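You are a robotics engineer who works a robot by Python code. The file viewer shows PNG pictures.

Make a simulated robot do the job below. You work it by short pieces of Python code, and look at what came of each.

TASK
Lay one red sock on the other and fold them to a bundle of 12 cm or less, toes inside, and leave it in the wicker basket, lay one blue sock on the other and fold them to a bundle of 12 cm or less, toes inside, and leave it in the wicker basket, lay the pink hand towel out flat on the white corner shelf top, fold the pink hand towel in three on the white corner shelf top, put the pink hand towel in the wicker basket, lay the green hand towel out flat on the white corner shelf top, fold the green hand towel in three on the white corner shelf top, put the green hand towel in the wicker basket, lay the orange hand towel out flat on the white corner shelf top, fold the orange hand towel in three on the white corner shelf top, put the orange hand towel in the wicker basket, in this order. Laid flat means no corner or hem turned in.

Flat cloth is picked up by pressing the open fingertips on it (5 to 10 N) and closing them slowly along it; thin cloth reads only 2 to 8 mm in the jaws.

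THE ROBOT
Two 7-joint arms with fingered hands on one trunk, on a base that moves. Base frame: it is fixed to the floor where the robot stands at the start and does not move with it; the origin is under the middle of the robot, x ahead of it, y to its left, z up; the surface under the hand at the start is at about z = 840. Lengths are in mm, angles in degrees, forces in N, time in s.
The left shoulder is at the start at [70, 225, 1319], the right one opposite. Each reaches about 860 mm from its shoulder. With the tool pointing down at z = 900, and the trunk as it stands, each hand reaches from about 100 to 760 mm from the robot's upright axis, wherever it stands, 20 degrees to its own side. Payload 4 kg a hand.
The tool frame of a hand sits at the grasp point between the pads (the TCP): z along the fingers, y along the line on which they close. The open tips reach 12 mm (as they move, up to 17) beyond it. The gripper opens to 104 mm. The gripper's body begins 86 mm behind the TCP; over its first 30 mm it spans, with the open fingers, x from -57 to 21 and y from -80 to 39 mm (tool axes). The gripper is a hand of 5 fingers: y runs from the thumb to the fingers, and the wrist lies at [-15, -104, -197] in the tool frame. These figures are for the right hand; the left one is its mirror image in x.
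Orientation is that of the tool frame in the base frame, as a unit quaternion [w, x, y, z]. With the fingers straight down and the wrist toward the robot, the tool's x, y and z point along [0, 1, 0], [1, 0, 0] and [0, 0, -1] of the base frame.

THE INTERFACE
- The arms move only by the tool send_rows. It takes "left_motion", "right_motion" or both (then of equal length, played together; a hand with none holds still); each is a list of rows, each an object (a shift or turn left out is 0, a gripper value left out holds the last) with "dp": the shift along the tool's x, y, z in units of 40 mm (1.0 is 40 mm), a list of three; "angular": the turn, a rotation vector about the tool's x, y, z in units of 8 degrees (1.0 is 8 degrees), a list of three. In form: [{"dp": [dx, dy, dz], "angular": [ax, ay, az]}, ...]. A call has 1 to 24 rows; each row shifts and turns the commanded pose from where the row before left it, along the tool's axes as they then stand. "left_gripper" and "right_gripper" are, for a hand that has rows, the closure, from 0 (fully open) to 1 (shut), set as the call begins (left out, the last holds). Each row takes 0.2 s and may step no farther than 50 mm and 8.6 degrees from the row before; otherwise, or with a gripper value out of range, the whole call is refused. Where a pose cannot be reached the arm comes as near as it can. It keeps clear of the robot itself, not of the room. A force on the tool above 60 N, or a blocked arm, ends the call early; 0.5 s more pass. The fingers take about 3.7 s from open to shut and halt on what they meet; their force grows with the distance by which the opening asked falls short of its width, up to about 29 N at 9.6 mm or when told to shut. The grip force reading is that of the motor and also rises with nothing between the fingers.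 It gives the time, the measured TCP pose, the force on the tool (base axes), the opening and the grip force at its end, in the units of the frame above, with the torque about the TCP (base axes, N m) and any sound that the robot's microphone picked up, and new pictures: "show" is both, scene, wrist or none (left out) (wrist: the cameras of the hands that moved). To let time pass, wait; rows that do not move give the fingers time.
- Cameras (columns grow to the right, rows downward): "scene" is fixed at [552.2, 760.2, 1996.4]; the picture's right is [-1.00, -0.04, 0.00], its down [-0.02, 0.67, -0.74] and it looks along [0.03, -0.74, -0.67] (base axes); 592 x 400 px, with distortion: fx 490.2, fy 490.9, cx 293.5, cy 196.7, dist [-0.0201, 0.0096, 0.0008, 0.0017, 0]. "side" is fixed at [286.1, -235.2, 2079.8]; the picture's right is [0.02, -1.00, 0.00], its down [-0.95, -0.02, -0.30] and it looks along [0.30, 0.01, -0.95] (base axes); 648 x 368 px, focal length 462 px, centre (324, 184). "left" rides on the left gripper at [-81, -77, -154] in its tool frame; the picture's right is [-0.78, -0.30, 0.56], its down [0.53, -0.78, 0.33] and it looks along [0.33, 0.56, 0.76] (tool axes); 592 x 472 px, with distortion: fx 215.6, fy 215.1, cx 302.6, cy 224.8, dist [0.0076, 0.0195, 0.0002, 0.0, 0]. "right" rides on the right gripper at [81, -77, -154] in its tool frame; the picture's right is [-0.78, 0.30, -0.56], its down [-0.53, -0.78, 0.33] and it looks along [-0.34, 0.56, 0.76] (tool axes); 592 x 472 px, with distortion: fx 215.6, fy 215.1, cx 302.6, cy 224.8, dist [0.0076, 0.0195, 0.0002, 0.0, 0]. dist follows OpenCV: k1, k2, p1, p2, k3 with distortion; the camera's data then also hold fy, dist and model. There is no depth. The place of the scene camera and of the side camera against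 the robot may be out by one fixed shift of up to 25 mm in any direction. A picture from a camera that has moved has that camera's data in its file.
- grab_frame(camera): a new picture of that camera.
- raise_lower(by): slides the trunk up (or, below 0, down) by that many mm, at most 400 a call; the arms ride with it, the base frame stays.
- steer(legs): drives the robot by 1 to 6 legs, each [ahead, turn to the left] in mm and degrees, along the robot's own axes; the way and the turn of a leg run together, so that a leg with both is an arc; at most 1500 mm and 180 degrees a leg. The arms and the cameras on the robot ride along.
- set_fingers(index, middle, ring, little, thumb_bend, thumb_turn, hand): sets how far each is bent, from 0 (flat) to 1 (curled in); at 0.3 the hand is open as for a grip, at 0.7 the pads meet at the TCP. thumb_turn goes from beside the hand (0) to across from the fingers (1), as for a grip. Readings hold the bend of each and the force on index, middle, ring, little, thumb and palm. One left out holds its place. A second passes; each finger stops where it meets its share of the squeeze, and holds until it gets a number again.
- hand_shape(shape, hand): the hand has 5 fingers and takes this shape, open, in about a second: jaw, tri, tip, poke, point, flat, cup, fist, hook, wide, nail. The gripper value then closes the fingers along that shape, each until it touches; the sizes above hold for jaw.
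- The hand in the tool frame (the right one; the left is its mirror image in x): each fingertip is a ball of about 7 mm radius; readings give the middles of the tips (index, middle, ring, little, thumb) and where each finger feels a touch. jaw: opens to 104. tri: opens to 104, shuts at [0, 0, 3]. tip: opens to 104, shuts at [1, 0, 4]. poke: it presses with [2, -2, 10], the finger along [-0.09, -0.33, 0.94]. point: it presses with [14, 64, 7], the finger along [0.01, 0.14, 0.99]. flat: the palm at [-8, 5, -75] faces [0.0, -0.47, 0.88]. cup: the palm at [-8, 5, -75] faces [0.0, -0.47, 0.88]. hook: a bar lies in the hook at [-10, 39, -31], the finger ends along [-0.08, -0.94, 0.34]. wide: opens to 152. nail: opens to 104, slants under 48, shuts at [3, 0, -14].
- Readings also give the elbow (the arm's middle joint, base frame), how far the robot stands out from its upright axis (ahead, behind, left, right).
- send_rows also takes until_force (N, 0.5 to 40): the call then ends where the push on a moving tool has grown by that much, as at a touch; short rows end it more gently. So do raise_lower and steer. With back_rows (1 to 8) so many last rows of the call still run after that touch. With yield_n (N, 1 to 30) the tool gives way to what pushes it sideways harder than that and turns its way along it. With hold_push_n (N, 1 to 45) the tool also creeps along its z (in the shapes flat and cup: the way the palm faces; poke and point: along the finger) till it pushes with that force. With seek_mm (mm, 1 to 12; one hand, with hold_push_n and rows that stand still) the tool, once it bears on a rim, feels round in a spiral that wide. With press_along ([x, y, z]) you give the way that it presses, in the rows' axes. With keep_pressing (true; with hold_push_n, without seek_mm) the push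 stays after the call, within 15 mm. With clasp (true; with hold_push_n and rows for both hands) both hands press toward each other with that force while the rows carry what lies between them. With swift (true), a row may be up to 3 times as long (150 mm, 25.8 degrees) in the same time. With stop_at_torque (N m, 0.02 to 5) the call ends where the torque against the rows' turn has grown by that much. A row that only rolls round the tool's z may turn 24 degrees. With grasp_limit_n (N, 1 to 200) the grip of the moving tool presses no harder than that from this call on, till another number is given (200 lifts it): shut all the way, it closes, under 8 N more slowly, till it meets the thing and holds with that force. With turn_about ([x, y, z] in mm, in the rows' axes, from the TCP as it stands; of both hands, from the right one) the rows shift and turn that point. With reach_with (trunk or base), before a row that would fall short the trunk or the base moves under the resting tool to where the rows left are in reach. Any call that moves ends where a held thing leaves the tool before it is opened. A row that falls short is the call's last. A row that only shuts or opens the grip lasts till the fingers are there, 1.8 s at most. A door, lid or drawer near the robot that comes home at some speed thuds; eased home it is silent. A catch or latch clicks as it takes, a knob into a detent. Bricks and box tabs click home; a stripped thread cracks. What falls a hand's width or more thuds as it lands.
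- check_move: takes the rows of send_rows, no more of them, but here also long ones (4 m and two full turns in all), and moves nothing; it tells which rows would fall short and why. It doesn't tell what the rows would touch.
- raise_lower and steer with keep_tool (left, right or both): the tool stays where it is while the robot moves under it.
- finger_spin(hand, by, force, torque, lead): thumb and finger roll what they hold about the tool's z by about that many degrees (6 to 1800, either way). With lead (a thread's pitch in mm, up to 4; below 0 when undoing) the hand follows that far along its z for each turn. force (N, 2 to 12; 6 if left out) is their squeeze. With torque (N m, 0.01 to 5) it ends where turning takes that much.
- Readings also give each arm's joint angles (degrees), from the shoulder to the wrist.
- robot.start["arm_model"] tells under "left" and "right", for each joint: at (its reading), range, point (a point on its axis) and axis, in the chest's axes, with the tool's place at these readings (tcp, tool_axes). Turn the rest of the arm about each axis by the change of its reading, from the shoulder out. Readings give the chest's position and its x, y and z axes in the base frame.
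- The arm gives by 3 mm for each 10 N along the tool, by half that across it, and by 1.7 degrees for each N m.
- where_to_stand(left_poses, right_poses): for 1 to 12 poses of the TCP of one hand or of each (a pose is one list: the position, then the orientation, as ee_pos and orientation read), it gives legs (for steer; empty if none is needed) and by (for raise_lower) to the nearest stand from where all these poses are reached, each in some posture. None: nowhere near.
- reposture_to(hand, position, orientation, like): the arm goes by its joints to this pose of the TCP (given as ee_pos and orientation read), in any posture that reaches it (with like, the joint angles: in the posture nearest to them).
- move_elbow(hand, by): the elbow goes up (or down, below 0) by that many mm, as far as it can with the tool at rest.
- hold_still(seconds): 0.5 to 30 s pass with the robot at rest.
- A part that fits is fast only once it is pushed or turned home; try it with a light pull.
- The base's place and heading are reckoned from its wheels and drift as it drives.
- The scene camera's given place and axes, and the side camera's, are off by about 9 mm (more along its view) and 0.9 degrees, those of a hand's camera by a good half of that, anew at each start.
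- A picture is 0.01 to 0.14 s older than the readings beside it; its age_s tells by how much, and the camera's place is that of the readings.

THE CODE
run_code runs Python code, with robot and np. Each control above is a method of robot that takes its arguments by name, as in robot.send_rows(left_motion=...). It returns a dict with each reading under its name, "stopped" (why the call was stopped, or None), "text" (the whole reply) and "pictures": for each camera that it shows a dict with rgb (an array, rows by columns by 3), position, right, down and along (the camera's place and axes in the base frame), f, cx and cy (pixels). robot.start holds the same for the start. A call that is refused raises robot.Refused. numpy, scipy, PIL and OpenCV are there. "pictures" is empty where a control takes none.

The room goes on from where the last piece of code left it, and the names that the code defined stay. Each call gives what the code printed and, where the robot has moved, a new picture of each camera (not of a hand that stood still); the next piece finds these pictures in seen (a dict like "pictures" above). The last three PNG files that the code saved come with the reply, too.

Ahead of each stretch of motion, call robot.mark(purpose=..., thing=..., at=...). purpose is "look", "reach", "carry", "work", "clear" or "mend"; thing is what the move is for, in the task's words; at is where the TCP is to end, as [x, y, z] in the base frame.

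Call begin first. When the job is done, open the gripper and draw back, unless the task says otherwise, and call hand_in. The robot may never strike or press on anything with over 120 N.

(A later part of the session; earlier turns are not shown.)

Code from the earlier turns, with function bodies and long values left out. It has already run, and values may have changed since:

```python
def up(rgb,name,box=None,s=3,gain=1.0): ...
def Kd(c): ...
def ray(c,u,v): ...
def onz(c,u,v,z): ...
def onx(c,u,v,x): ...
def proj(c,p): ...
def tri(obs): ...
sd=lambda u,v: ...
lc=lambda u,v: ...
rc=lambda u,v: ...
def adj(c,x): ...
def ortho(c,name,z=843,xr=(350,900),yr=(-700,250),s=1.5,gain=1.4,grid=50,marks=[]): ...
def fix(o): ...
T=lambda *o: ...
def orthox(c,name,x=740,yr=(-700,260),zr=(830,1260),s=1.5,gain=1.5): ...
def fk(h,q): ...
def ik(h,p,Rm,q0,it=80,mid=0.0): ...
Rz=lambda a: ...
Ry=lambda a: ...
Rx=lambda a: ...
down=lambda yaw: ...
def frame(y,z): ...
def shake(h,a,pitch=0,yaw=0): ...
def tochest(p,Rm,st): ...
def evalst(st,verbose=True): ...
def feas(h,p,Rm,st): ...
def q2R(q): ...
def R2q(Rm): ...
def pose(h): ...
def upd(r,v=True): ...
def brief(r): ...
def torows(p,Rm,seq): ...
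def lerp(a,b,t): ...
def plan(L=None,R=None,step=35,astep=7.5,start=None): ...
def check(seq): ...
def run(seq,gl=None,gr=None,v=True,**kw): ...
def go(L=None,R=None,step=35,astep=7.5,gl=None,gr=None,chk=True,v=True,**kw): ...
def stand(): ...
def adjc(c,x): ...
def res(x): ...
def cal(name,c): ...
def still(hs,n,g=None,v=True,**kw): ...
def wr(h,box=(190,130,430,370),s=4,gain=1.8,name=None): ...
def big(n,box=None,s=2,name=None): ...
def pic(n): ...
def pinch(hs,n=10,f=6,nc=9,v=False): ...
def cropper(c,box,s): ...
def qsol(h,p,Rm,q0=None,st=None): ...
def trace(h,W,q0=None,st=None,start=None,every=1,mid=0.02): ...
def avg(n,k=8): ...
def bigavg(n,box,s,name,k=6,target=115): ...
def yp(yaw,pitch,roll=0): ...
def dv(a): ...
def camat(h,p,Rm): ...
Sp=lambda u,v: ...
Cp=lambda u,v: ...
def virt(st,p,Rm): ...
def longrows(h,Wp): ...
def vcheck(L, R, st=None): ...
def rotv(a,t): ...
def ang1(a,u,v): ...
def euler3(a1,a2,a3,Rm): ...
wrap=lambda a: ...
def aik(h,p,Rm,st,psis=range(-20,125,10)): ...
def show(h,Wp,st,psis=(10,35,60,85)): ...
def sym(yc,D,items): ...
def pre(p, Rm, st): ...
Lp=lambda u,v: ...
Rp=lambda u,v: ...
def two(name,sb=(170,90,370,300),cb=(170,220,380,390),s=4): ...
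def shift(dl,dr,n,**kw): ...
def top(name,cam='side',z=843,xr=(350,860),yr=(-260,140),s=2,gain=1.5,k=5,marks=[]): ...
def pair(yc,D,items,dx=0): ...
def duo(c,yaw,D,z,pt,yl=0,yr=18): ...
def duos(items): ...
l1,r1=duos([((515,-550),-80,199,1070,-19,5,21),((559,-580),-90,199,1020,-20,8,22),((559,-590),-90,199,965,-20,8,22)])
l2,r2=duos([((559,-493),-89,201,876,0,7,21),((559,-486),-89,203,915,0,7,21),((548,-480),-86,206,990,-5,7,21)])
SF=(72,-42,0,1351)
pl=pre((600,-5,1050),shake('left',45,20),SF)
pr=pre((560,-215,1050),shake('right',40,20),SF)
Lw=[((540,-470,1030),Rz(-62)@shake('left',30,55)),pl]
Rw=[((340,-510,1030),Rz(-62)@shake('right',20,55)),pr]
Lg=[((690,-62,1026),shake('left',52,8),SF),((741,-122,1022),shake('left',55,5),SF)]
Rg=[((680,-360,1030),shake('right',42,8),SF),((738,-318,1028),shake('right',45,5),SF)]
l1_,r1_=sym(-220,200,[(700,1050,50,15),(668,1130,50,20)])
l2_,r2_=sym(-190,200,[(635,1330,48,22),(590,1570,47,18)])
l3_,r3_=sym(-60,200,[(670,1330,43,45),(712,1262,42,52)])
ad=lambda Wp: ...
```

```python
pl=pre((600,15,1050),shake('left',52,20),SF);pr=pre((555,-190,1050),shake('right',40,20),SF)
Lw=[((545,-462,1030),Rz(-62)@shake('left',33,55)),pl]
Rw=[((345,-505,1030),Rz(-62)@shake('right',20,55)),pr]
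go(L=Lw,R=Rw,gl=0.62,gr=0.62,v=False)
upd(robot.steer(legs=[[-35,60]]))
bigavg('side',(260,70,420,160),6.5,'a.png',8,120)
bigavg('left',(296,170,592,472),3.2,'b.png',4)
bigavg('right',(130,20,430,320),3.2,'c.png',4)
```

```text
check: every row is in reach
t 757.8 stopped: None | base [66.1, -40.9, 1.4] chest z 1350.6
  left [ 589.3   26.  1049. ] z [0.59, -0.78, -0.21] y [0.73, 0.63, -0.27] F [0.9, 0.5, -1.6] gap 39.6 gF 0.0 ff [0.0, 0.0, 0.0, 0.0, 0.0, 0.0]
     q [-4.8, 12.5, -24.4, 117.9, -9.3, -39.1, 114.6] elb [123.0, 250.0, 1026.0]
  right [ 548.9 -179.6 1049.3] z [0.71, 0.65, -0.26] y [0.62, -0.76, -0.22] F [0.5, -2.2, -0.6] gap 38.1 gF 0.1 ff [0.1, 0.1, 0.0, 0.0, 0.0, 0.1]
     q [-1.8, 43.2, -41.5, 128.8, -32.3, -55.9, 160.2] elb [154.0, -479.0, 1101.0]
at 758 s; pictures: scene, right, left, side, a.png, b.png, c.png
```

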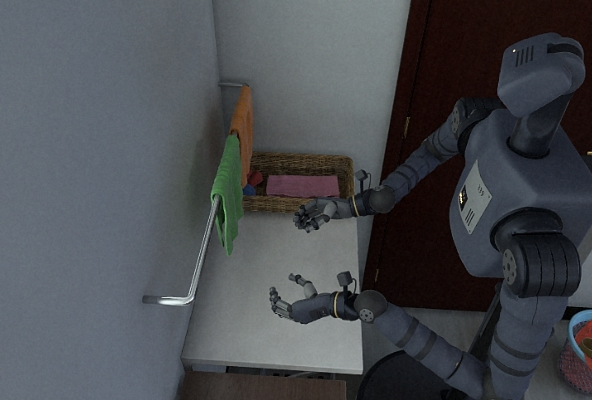

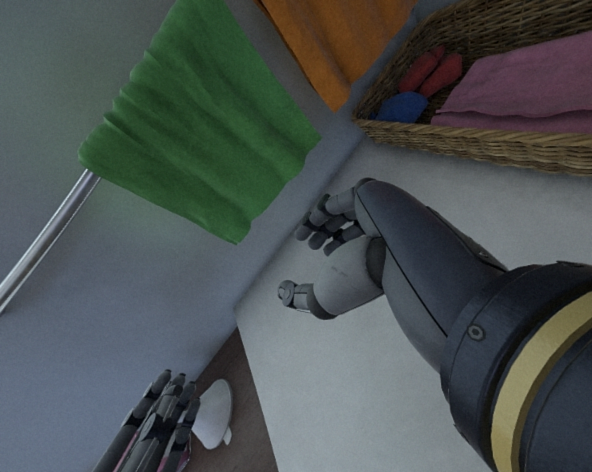

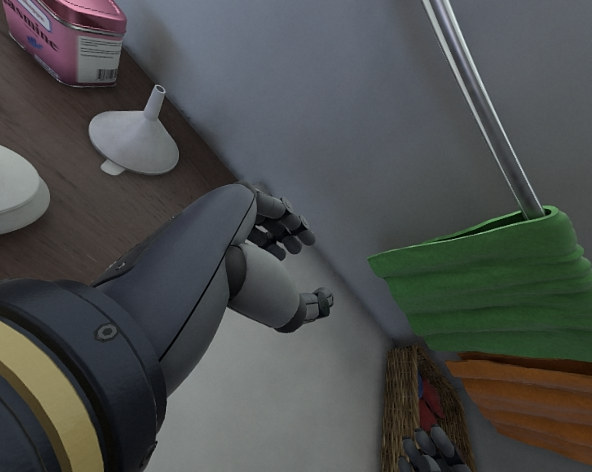

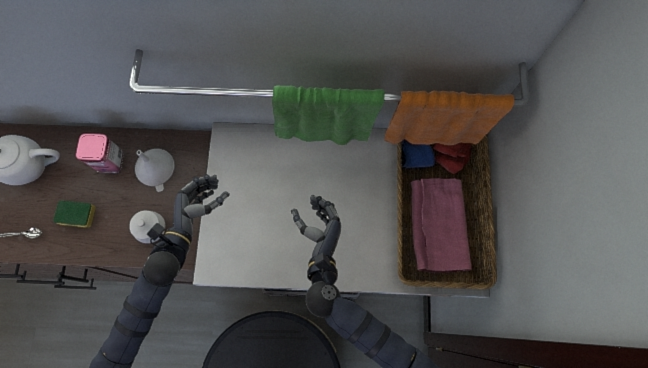

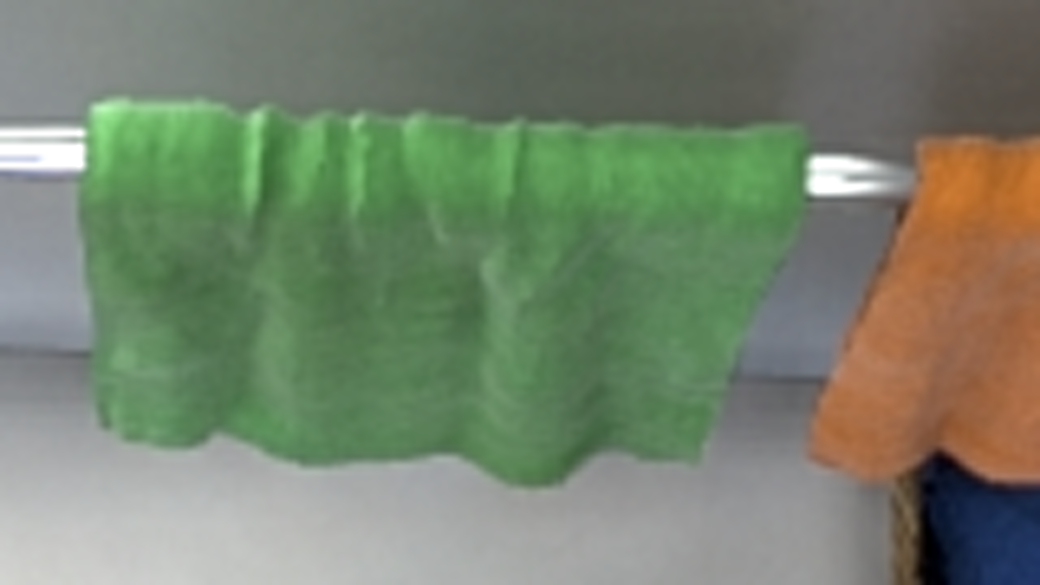

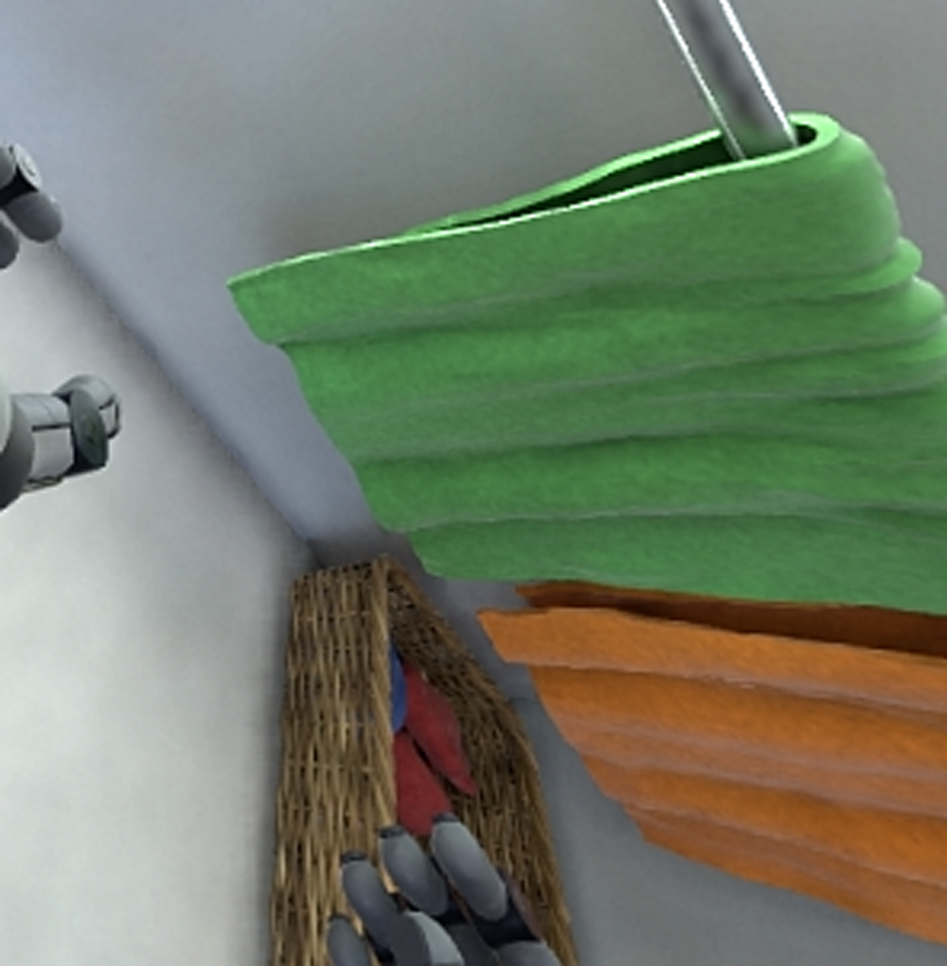

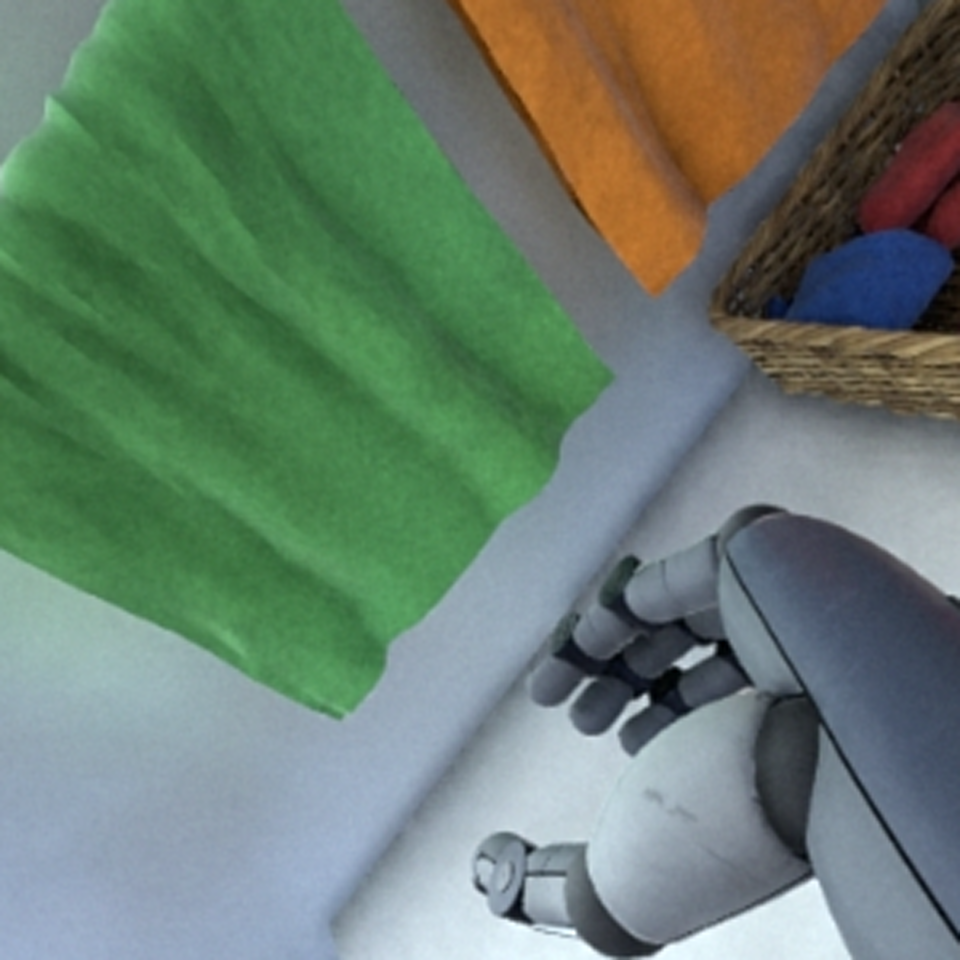

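```python
cl=pic('left');cr=pic('right');cs=pic('side')
Lp=lambda u,v:(cl,296+u/3.2-0.35,170+v/3.2-0.35)
Rp=lambda u,v:(cr,130+u/3.2-0.35,20+v/3.2-0.35)
Sp=lambda u,v:(cs,260+u/6.5-.4,70+v/6.5-.4)
print('L',tri([Lp(228,283),Rp(343,718)]),onz(*Sp(100,428),1001))
print('L2',tri([Lp(262,341),Rp(385,668)]),onz(*Sp(180,447),1001))
print('R',tri([Lp(432,575),Rp(613,377)]),onz(*Sp(700,464),1008),tri([Rp(613,377),Sp(700,464)]))
print('orangeL',tri([Lp(478,611),Rp(656,296)]),onz(*Sp(808,458),999))
print('shelf corner',onz(*Rp(331,930),840))
hem=[(100,428),(130,440),(180,447),(220,432),(260,448),(310,465),(380,460),(450,453),(490,475),(530,487),(565,483),(600,452),(650,460),(700,464)]
H=np.array([onz(*Sp(u,v),1001+7*i/13) for i,(u,v) in enumerate(hem)])
print(H.round(0).tolist()); print('hem length',np.linalg.norm(np.diff(H,axis=0),axis=1).sum())
```

```text
L (array([ 746.1,  -94.3, 1001.2]), [3.7, 3.7]) [ 743.5 -101.5 1001. ]
L2 (array([ 741.2, -131.2, 1000.2]), [2.8, 2.8]) [ 736.1 -133.3 1001. ]
R (array([ 739.2, -325.2,  993.9]), [3.5, 3.5]) [ 729.8 -336.5 1008. ] (array([ 740.8, -332.6,  987.3]), [6.2, 6.2])
orangeL (array([ 746.6, -371.4,  997.9]), [4.3, 4.3]) [ 736.9 -379.7  999. ]
shelf corner [839.4 114.1 840. ]
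[[744.0, -102.0, 1001.0], [738.0, -114.0, 1002.0], [736.0, -133.0, 1002.0], [742.0, -149.0, 1003.0], [735.0, -165.0, 1003.0], [728.0, -185.0, 1004.0], [731.0, -212.0, 1004.0], [734.0, -239.0, 1005.0], [725.0, -255.0, 1005.0], [720.0, -271.0, 1006.0], [721.0, -284.0, 1006.0], [735.0, -298.0, 1007.0], [731.0, -317.0, 1007.0], [730.0, -337.0, 1008.0]]
hem length 249.46401914485725
at 758 s; pictures: none, as the robot has not moved
```

```python
Lw=[((690,-45,1028),shake('left',60,12)),((737,-76,1021),shake('left',62,10)),((742,-117,1021),shake('left',62,10))]
Rw=[((660,-335,1026),shake('right',46,12)),((712,-340,1016),shake('right',48,10)),((739,-305,1016),shake('right',48,10))]
l1_,r1_=sym(-211,196,[(700,1047,52,18),(668,1130,50,20)])
l2_,r2_=sym(-195,198,[(635,1330,48,22),(590,1570,47,18)])
l3_,r3_=sym(-60,198,[(670,1330,43,45),(712,1262,42,52)])
print(vcheck(Lw+l1_+l2_+l3_,Rw+r1_+r2_+r3_)[:300])
go(L=Lw,R=Rw,step=[28,18,12],gl=0.62,gr=0.62)
bigavg('left',(230,160,430,360),4.5,'a.png',3)
bigavg('right',(190,160,390,360),4.5,'b.png',3)
```

```text
every row is in reach
left fingertips at the last pose, as now bent (base frame): [[730.0, 57.0, 1249.0], [716.0, 57.0, 1239.0], [702.0, 59.0, 1231.0], [685.0, 69.0, 1227.0], [702.0, 16.0, 1275.0]]
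right fingertips at the last pose, as now bent (base frame): [[730.0, -176.0, 1249.0], [717.0, -176.0,
check: every row is in reach
t 761.8 stopped: None | base [66.1, -40.9, 1.4] chest z 1350.9
  left [ 742.5 -115.8 1020.7] z [0.46, -0.88, -0.08] y [0.87, 0.47, -0.15] F [2.8, -0.2, -1.6] gap 39.6 gF 0.0 ff [0.0, 0.1, 0.1, 0.1, 0.0, 0.0]
     q [24.3, -4.1, -31.1, 66.8, -14.2, -9.5, 117.8] elb [285.0, 156.0, 1059.0]
  right [ 739.2 -305.2 1015.5] z [0.66, 0.74, -0.12] y [0.73, -0.67, -0.13] F [0.6, -2.1, -3.2] gap 38.1 gF 0.1 ff [0.0, 0.0, 0.1, 0.0, 0.1, 0.0]
     q [14.3, 35.8, -23.8, 81.3, -13.7, -4.9, 144.7] elb [231.0, -447.0, 1091.0]
   ["left joints allow a turn about the tool's z of: [10.0, -130.0]", "right joints allow a turn about the tool's z of: [140.0, -80.0]"]
at 763 s; pictures: scene, right, left, side, a.png, b.png
```

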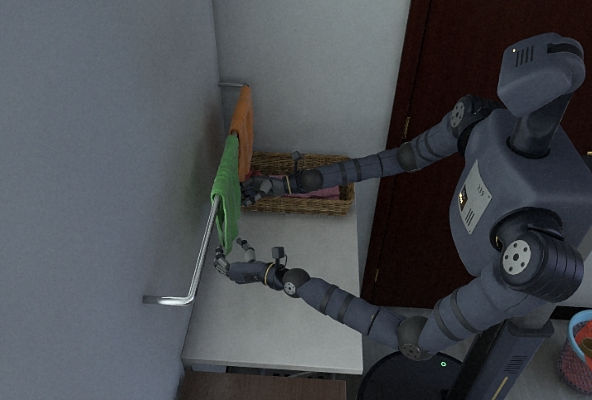

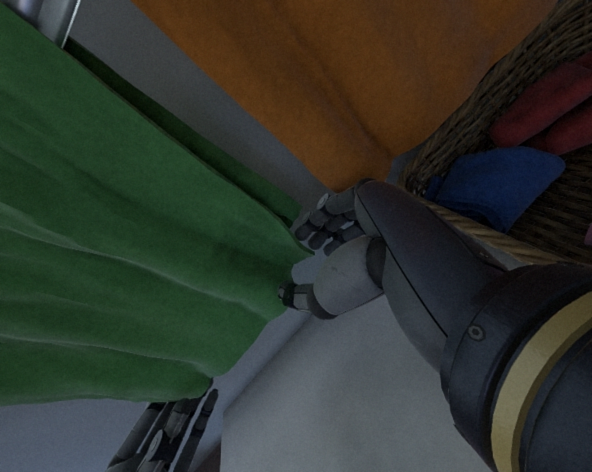

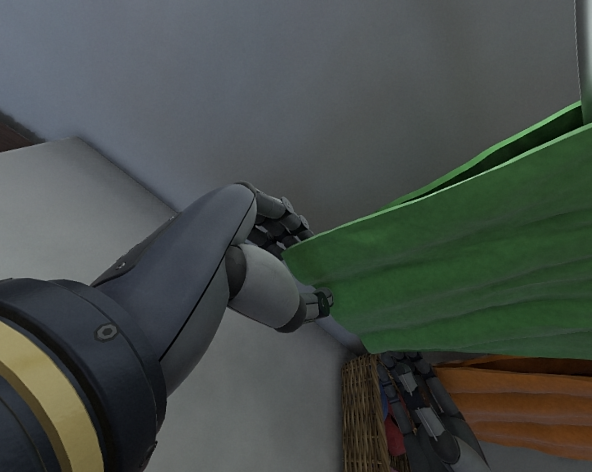

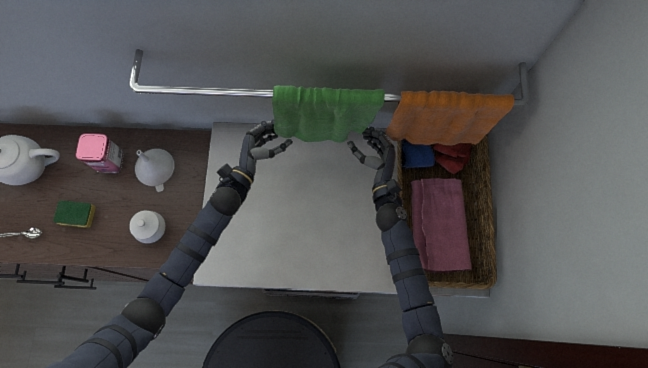

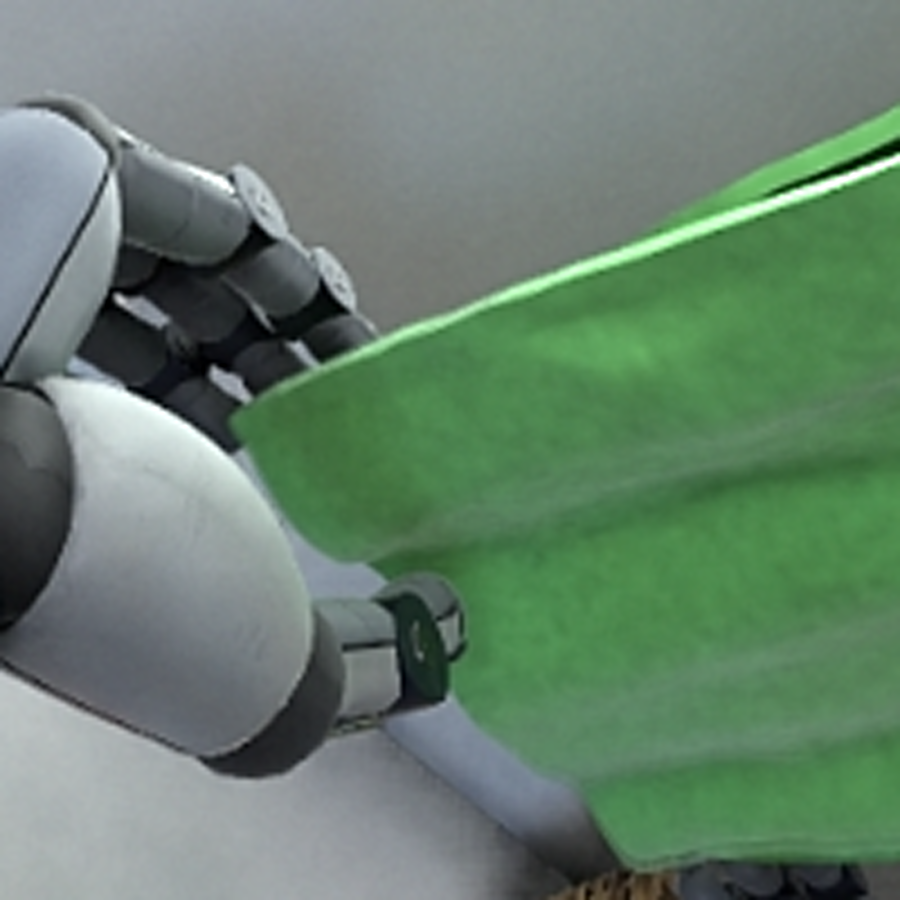

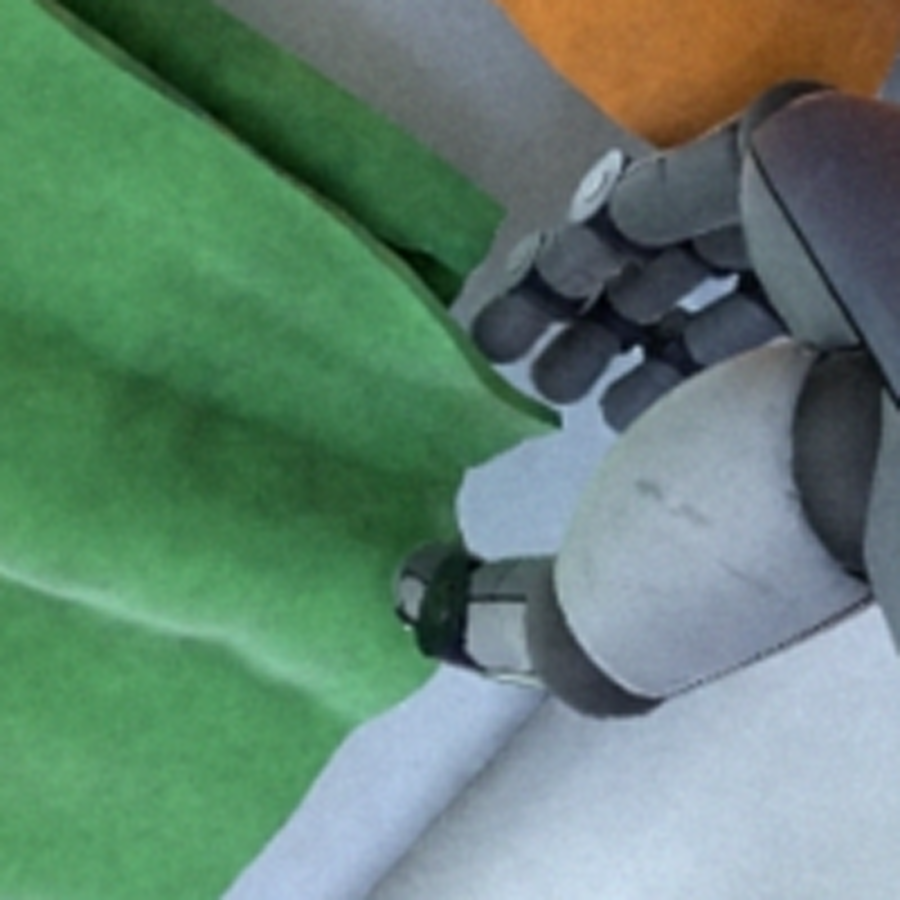

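```python
cl=pic('left');cr=pic('right');cs=pic('side')
bigavg('side',(335,105,400,165),14,'a.png',8,120)
bigavg('left',(335,315,445,395),9,'b.png',6)
P_,e=tri([(cl,369.3,352.1),(cr,314.1,253.5)]);p,Rm=pose('right');print(P_,e,Rm.T@(P_-p))
for z in (995,1000,1005,1010):
    q=onz(cr,314.1,253.5,z);print(z,q,Rm.T@(q-p),proj(cs,q),proj(cl,q))
```

```text
[ 762.8 -305.6  979.1] [6.2, 6.2] [-31.7  22.2  19.6]
995 [ 752.4 -311.1  995. ] [-17.9  16.3   6.8] [[356.9 134.6]] [[387.1 357.1]]
1000 [ 746.  -313.4 1000. ] [-14.1  12.4   0.3] [[357.9 136.2]] [[392.7 363.1]]
1005 [ 739.5 -315.6 1005. ] [-10.3   8.6  -6.2] [[358.9 137.8]] [[398.7 369.3]]
1010 [ 733.1 -317.8 1010. ] [ -6.5   4.7 -12.7] [[359.9 139.3]] [[405. 376.]]
at 763 s; pictures: a.png, b.png
```

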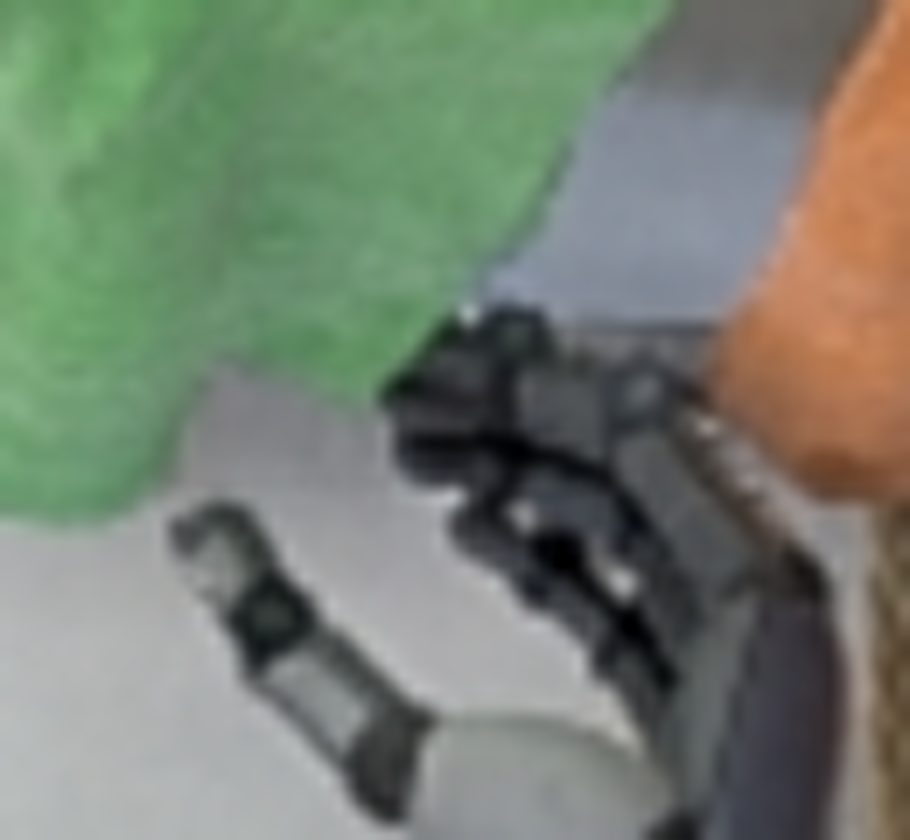

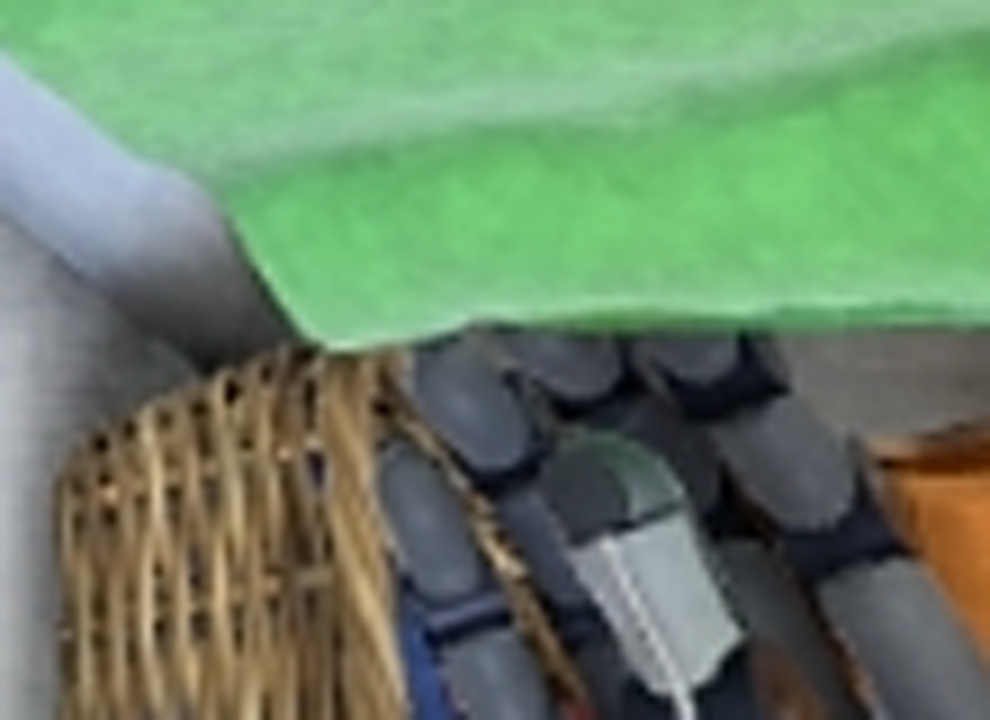

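```python
go(R=[((744,-316,1016),shake('right',58,10)),((745,-301,1016),shake('right',60,10))],step=6,gr=0.48)
bigavg('side',(335,105,400,165),14,'a.png',4,120)
bigavg('right',(190,160,390,360),4.5,'b.png',3)
```

```text
check: every row is in reach
t 764.2 stopped: None | base [66.1, -40.9, 1.4] chest z 1350.9
  left [ 742.7 -115.8 1020.7] z [0.46, -0.88, -0.08] y [0.87, 0.47, -0.15] F [4.2, 0.1, -2.4] gap 39.6 gF 0.0 ff [0.0, 0.0, 0.1, 0.0, 0.0, 0.0]
     q [24.3, -4.2, -31.1, 66.8, -14.2, -9.5, 117.8] elb [285.0, 156.0, 1059.0]
  right [ 745.6 -300.9 1015.8] z [0.49, 0.87, -0.09] y [0.86, -0.49, -0.15] F [0.7, -2.4, -5.1] gap 53.4 gF 0.0 ff [0.0, 0.0, 0.0, 0.0, 0.0, 0.0]
     q [24.8, 42.4, -38.0, 70.5, -8.2, 12.1, 150.1] elb [267.0, -474.0, 1129.0]
   ["right joints allow a turn about the tool's z of: [30.0, -60.0]"]
at 766 s; pictures: scene, right, side, a.png, b.png
```

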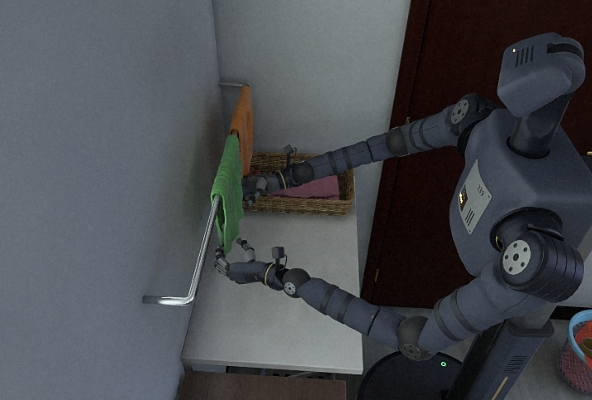

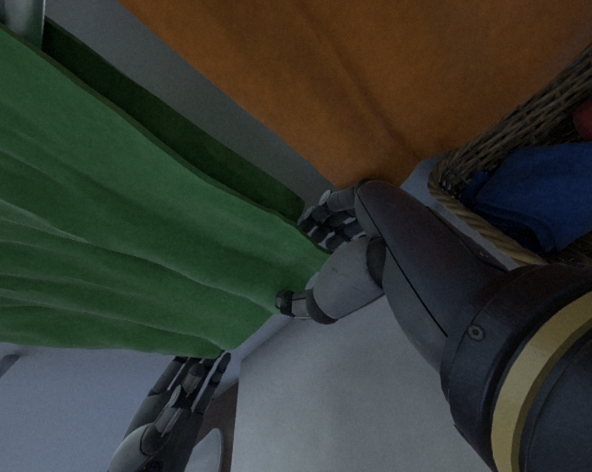

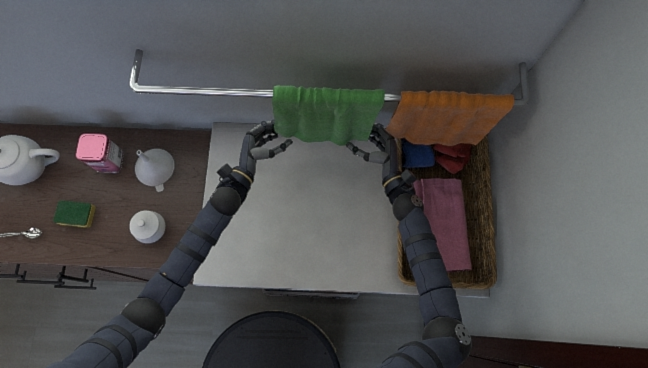

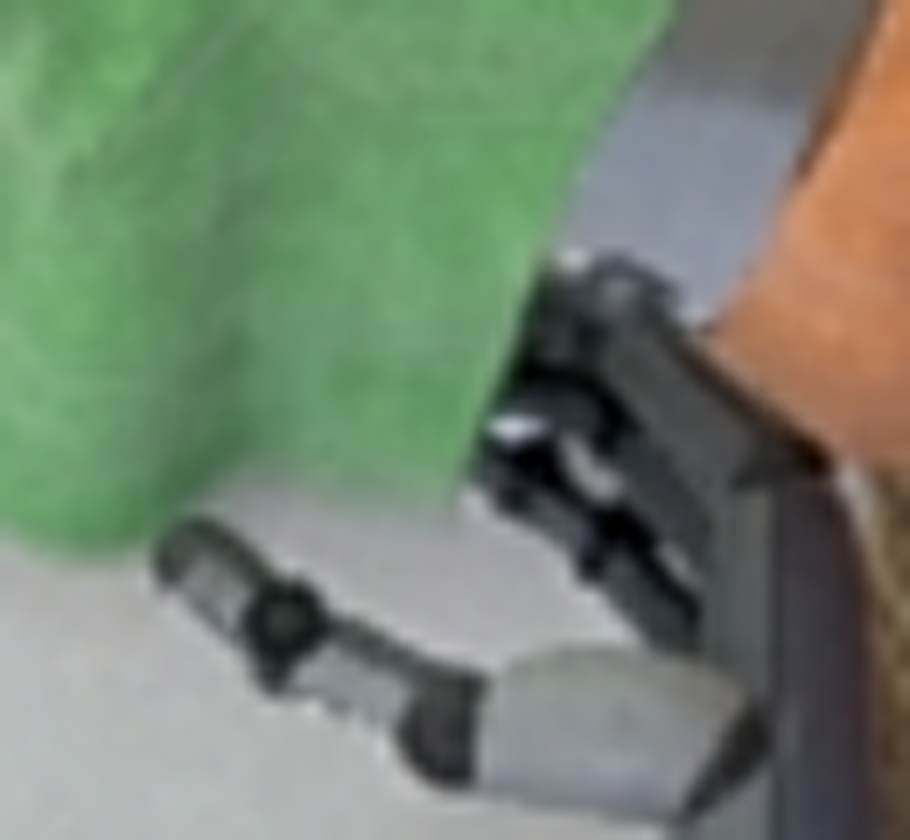

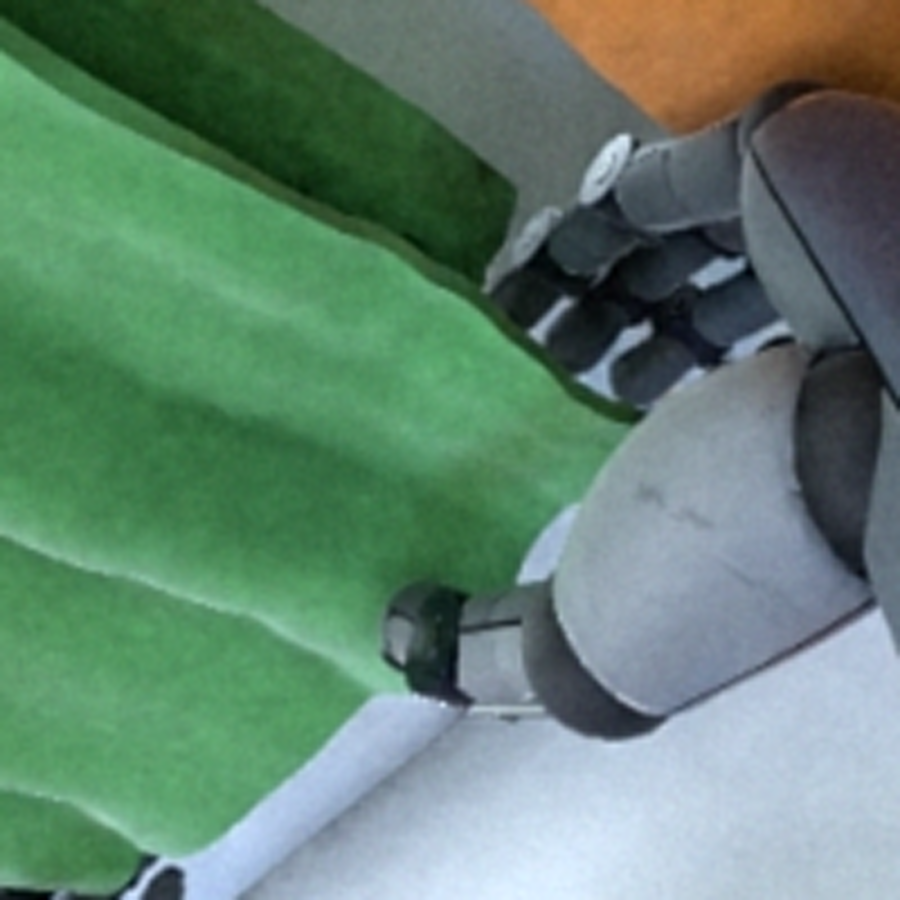

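```python
l0,r0=[((700,-113,1047),shake('left',56,17))],[((702,-306,1043),shake('right',52,18))]
l1_,r1_=sym(-210,196,[(668,1130,50,20)])
print(vcheck(l0+l1_+l2_+l3_,r0+r1_+r2_+r3_)[:300])
still(['left','right'],10,1.0,v=False)
robot.mark(purpose='carry',thing='green hand towel',at=[712,38,1262])
go(L=l0,R=r0,step=14,gl=1.0,gr=1.0)
bigavg('left',(230,160,430,360),4.5,'a.png',2)
bigavg('right',(190,160,390,360),4.5,'b.png',2)
```

```text
every row is in reach
left fingertips at the last pose, as now bent (base frame): [[730.0, 55.0, 1250.0], [716.0, 55.0, 1239.0], [702.0, 58.0, 1232.0], [685.0, 68.0, 1228.0], [702.0, 15.0, 1276.0]]
right fingertips at the last pose, as now bent (base frame): [[733.0, -182.0, 1246.0], [720.0, -182.0,
check: every row is in reach
t 771.6 stopped: None | base [66.1, -40.9, 1.4] chest z 1350.1
  left [ 700.1 -112.8 1046.8] z [0.53, -0.83, -0.16] y [0.79, 0.56, -0.25] F [3.4, -1.5, -2.0] gap 0.0 gF 28.8 ff [0.1, 0.0, 0.0, 0.0, 0.0, 0.0]
     q [19.7, -0.4, -37.4, 86.3, -19.7, -33.1, 127.8] elb [260.0, 175.1, 1045.0]
  right [ 702.2 -305.5 1042.9] z [0.58, 0.79, -0.19] y [0.75, -0.61, -0.25] F [1.1, -1.2, -2.3] gap 0.0 gF 29.0 ff [0.1, 0.0, 0.1, 0.1, 0.0, 0.0]
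     q [16.5, 52.5, -35.2, 94.7, 4.2, -12.8, 146.0] elb [223.0, -516.0, 1153.0]
   ["left joints allow a turn about the tool's z of: [30.0, -80.0]", "right joints allow a turn about the tool's z of: [160.0, -120.0]"]
at 773 s; pictures: scene, right, left, side, a.png, b.png
```

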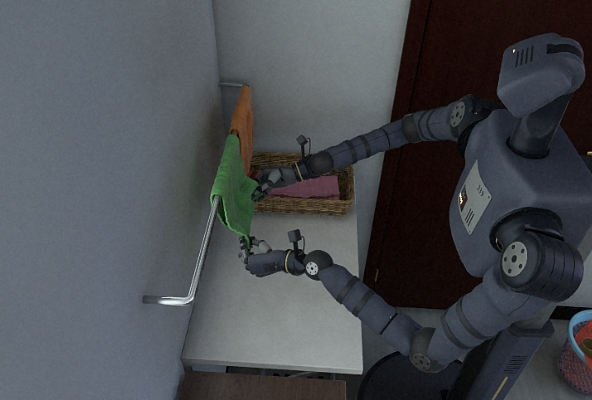

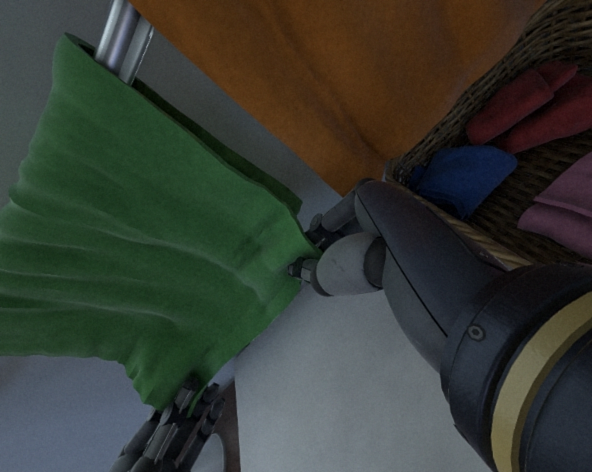

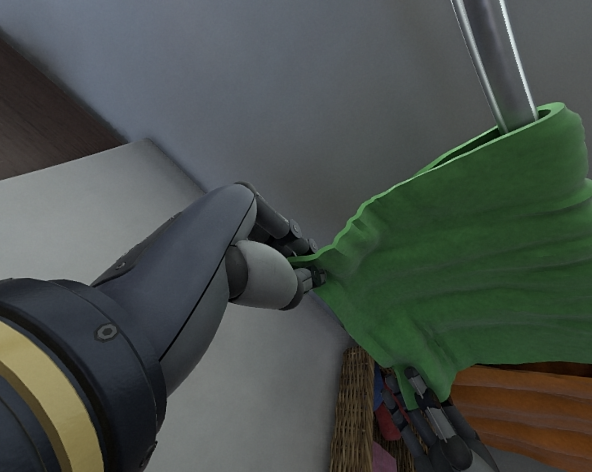

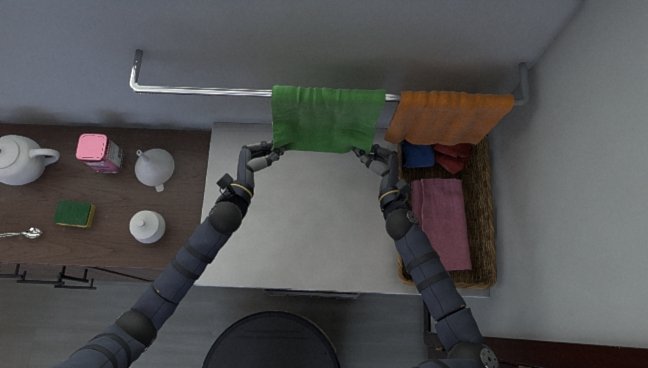

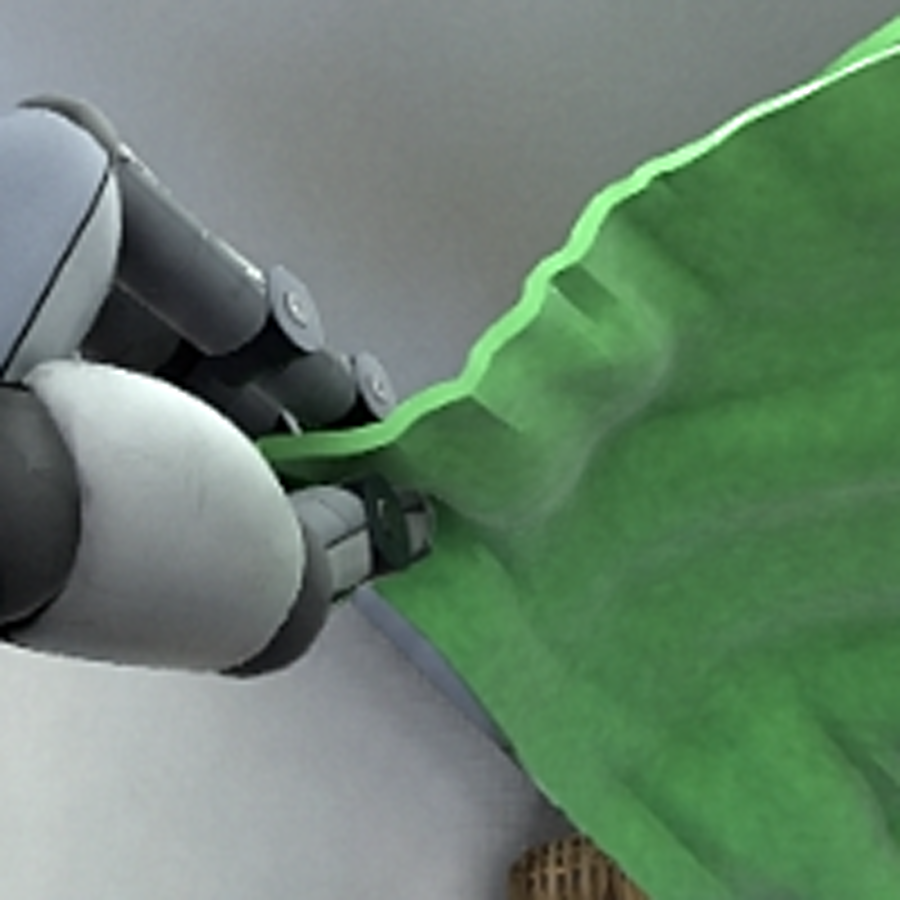

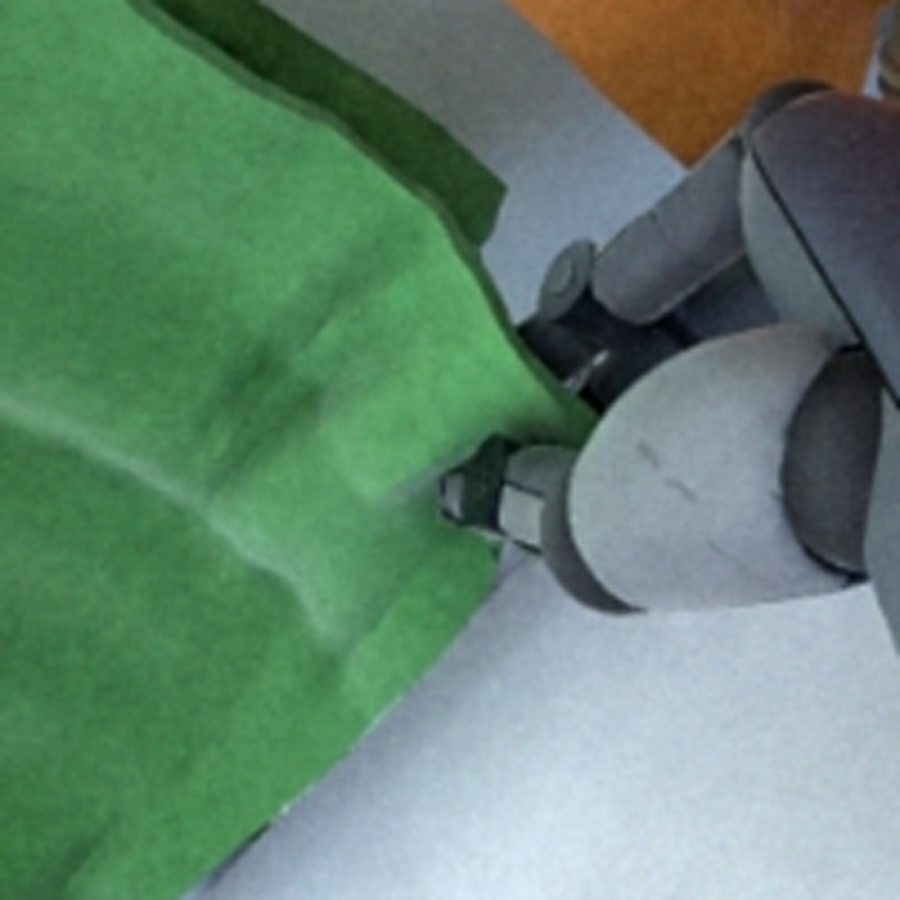

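```python
l1_,r1_=sym(-207,193,[(668,1130,50,20)])
l2_,r2_=sym(-190,193,[(635,1330,48,22)])
l3_,r3_=sym(-165,193,[(605,1480,47,20),(590,1570,47,18)])
go(L=l1_+l2_+l3_,R=r1_+r2_+r3_,step=[30,36,30,24],gl=1.0,gr=1.0)
big('scene',(170,20,400,330),3,'b.png')
```

```text
check: every row is in reach
t 777.2 stopped: None | base [66.1, -40.9, 1.4] chest z 1350.6
  left [ 588.3  -71.7 1569.5] z [0.65, -0.73, -0.21] y [0.7, 0.68, -0.22] F [3.2, -0.3, -1.2] gap 0.0 gF 28.9 ff [0.0, 0.1, 0.0, 0.1, 0.0, 0.1]
     q [103.8, 12.0, -50.7, 107.3, 41.0, -106.0, 152.0] elb [446.0, 247.0, 1441.0]
  right [ 589.7 -258.4 1569.3] z [0.65, 0.73, -0.21] y [0.69, -0.68, -0.22] F [-2.0, 0.1, -4.8] gap 0.0 gF 28.7 ff [0.0, 0.1, 0.0, 0.1, 0.0, 0.0]
     q [91.3, 52.6, -29.7, 117.1, 62.7, -95.1, 131.0] elb [355.0, -515.0, 1373.0]
   ["left joints allow a turn about the tool's z of: [360.0, -30.0]", "right joints allow a turn about the tool's z of: [50.0, -80.0]"]
at 778 s; pictures: scene, right, left, side, b.png
```

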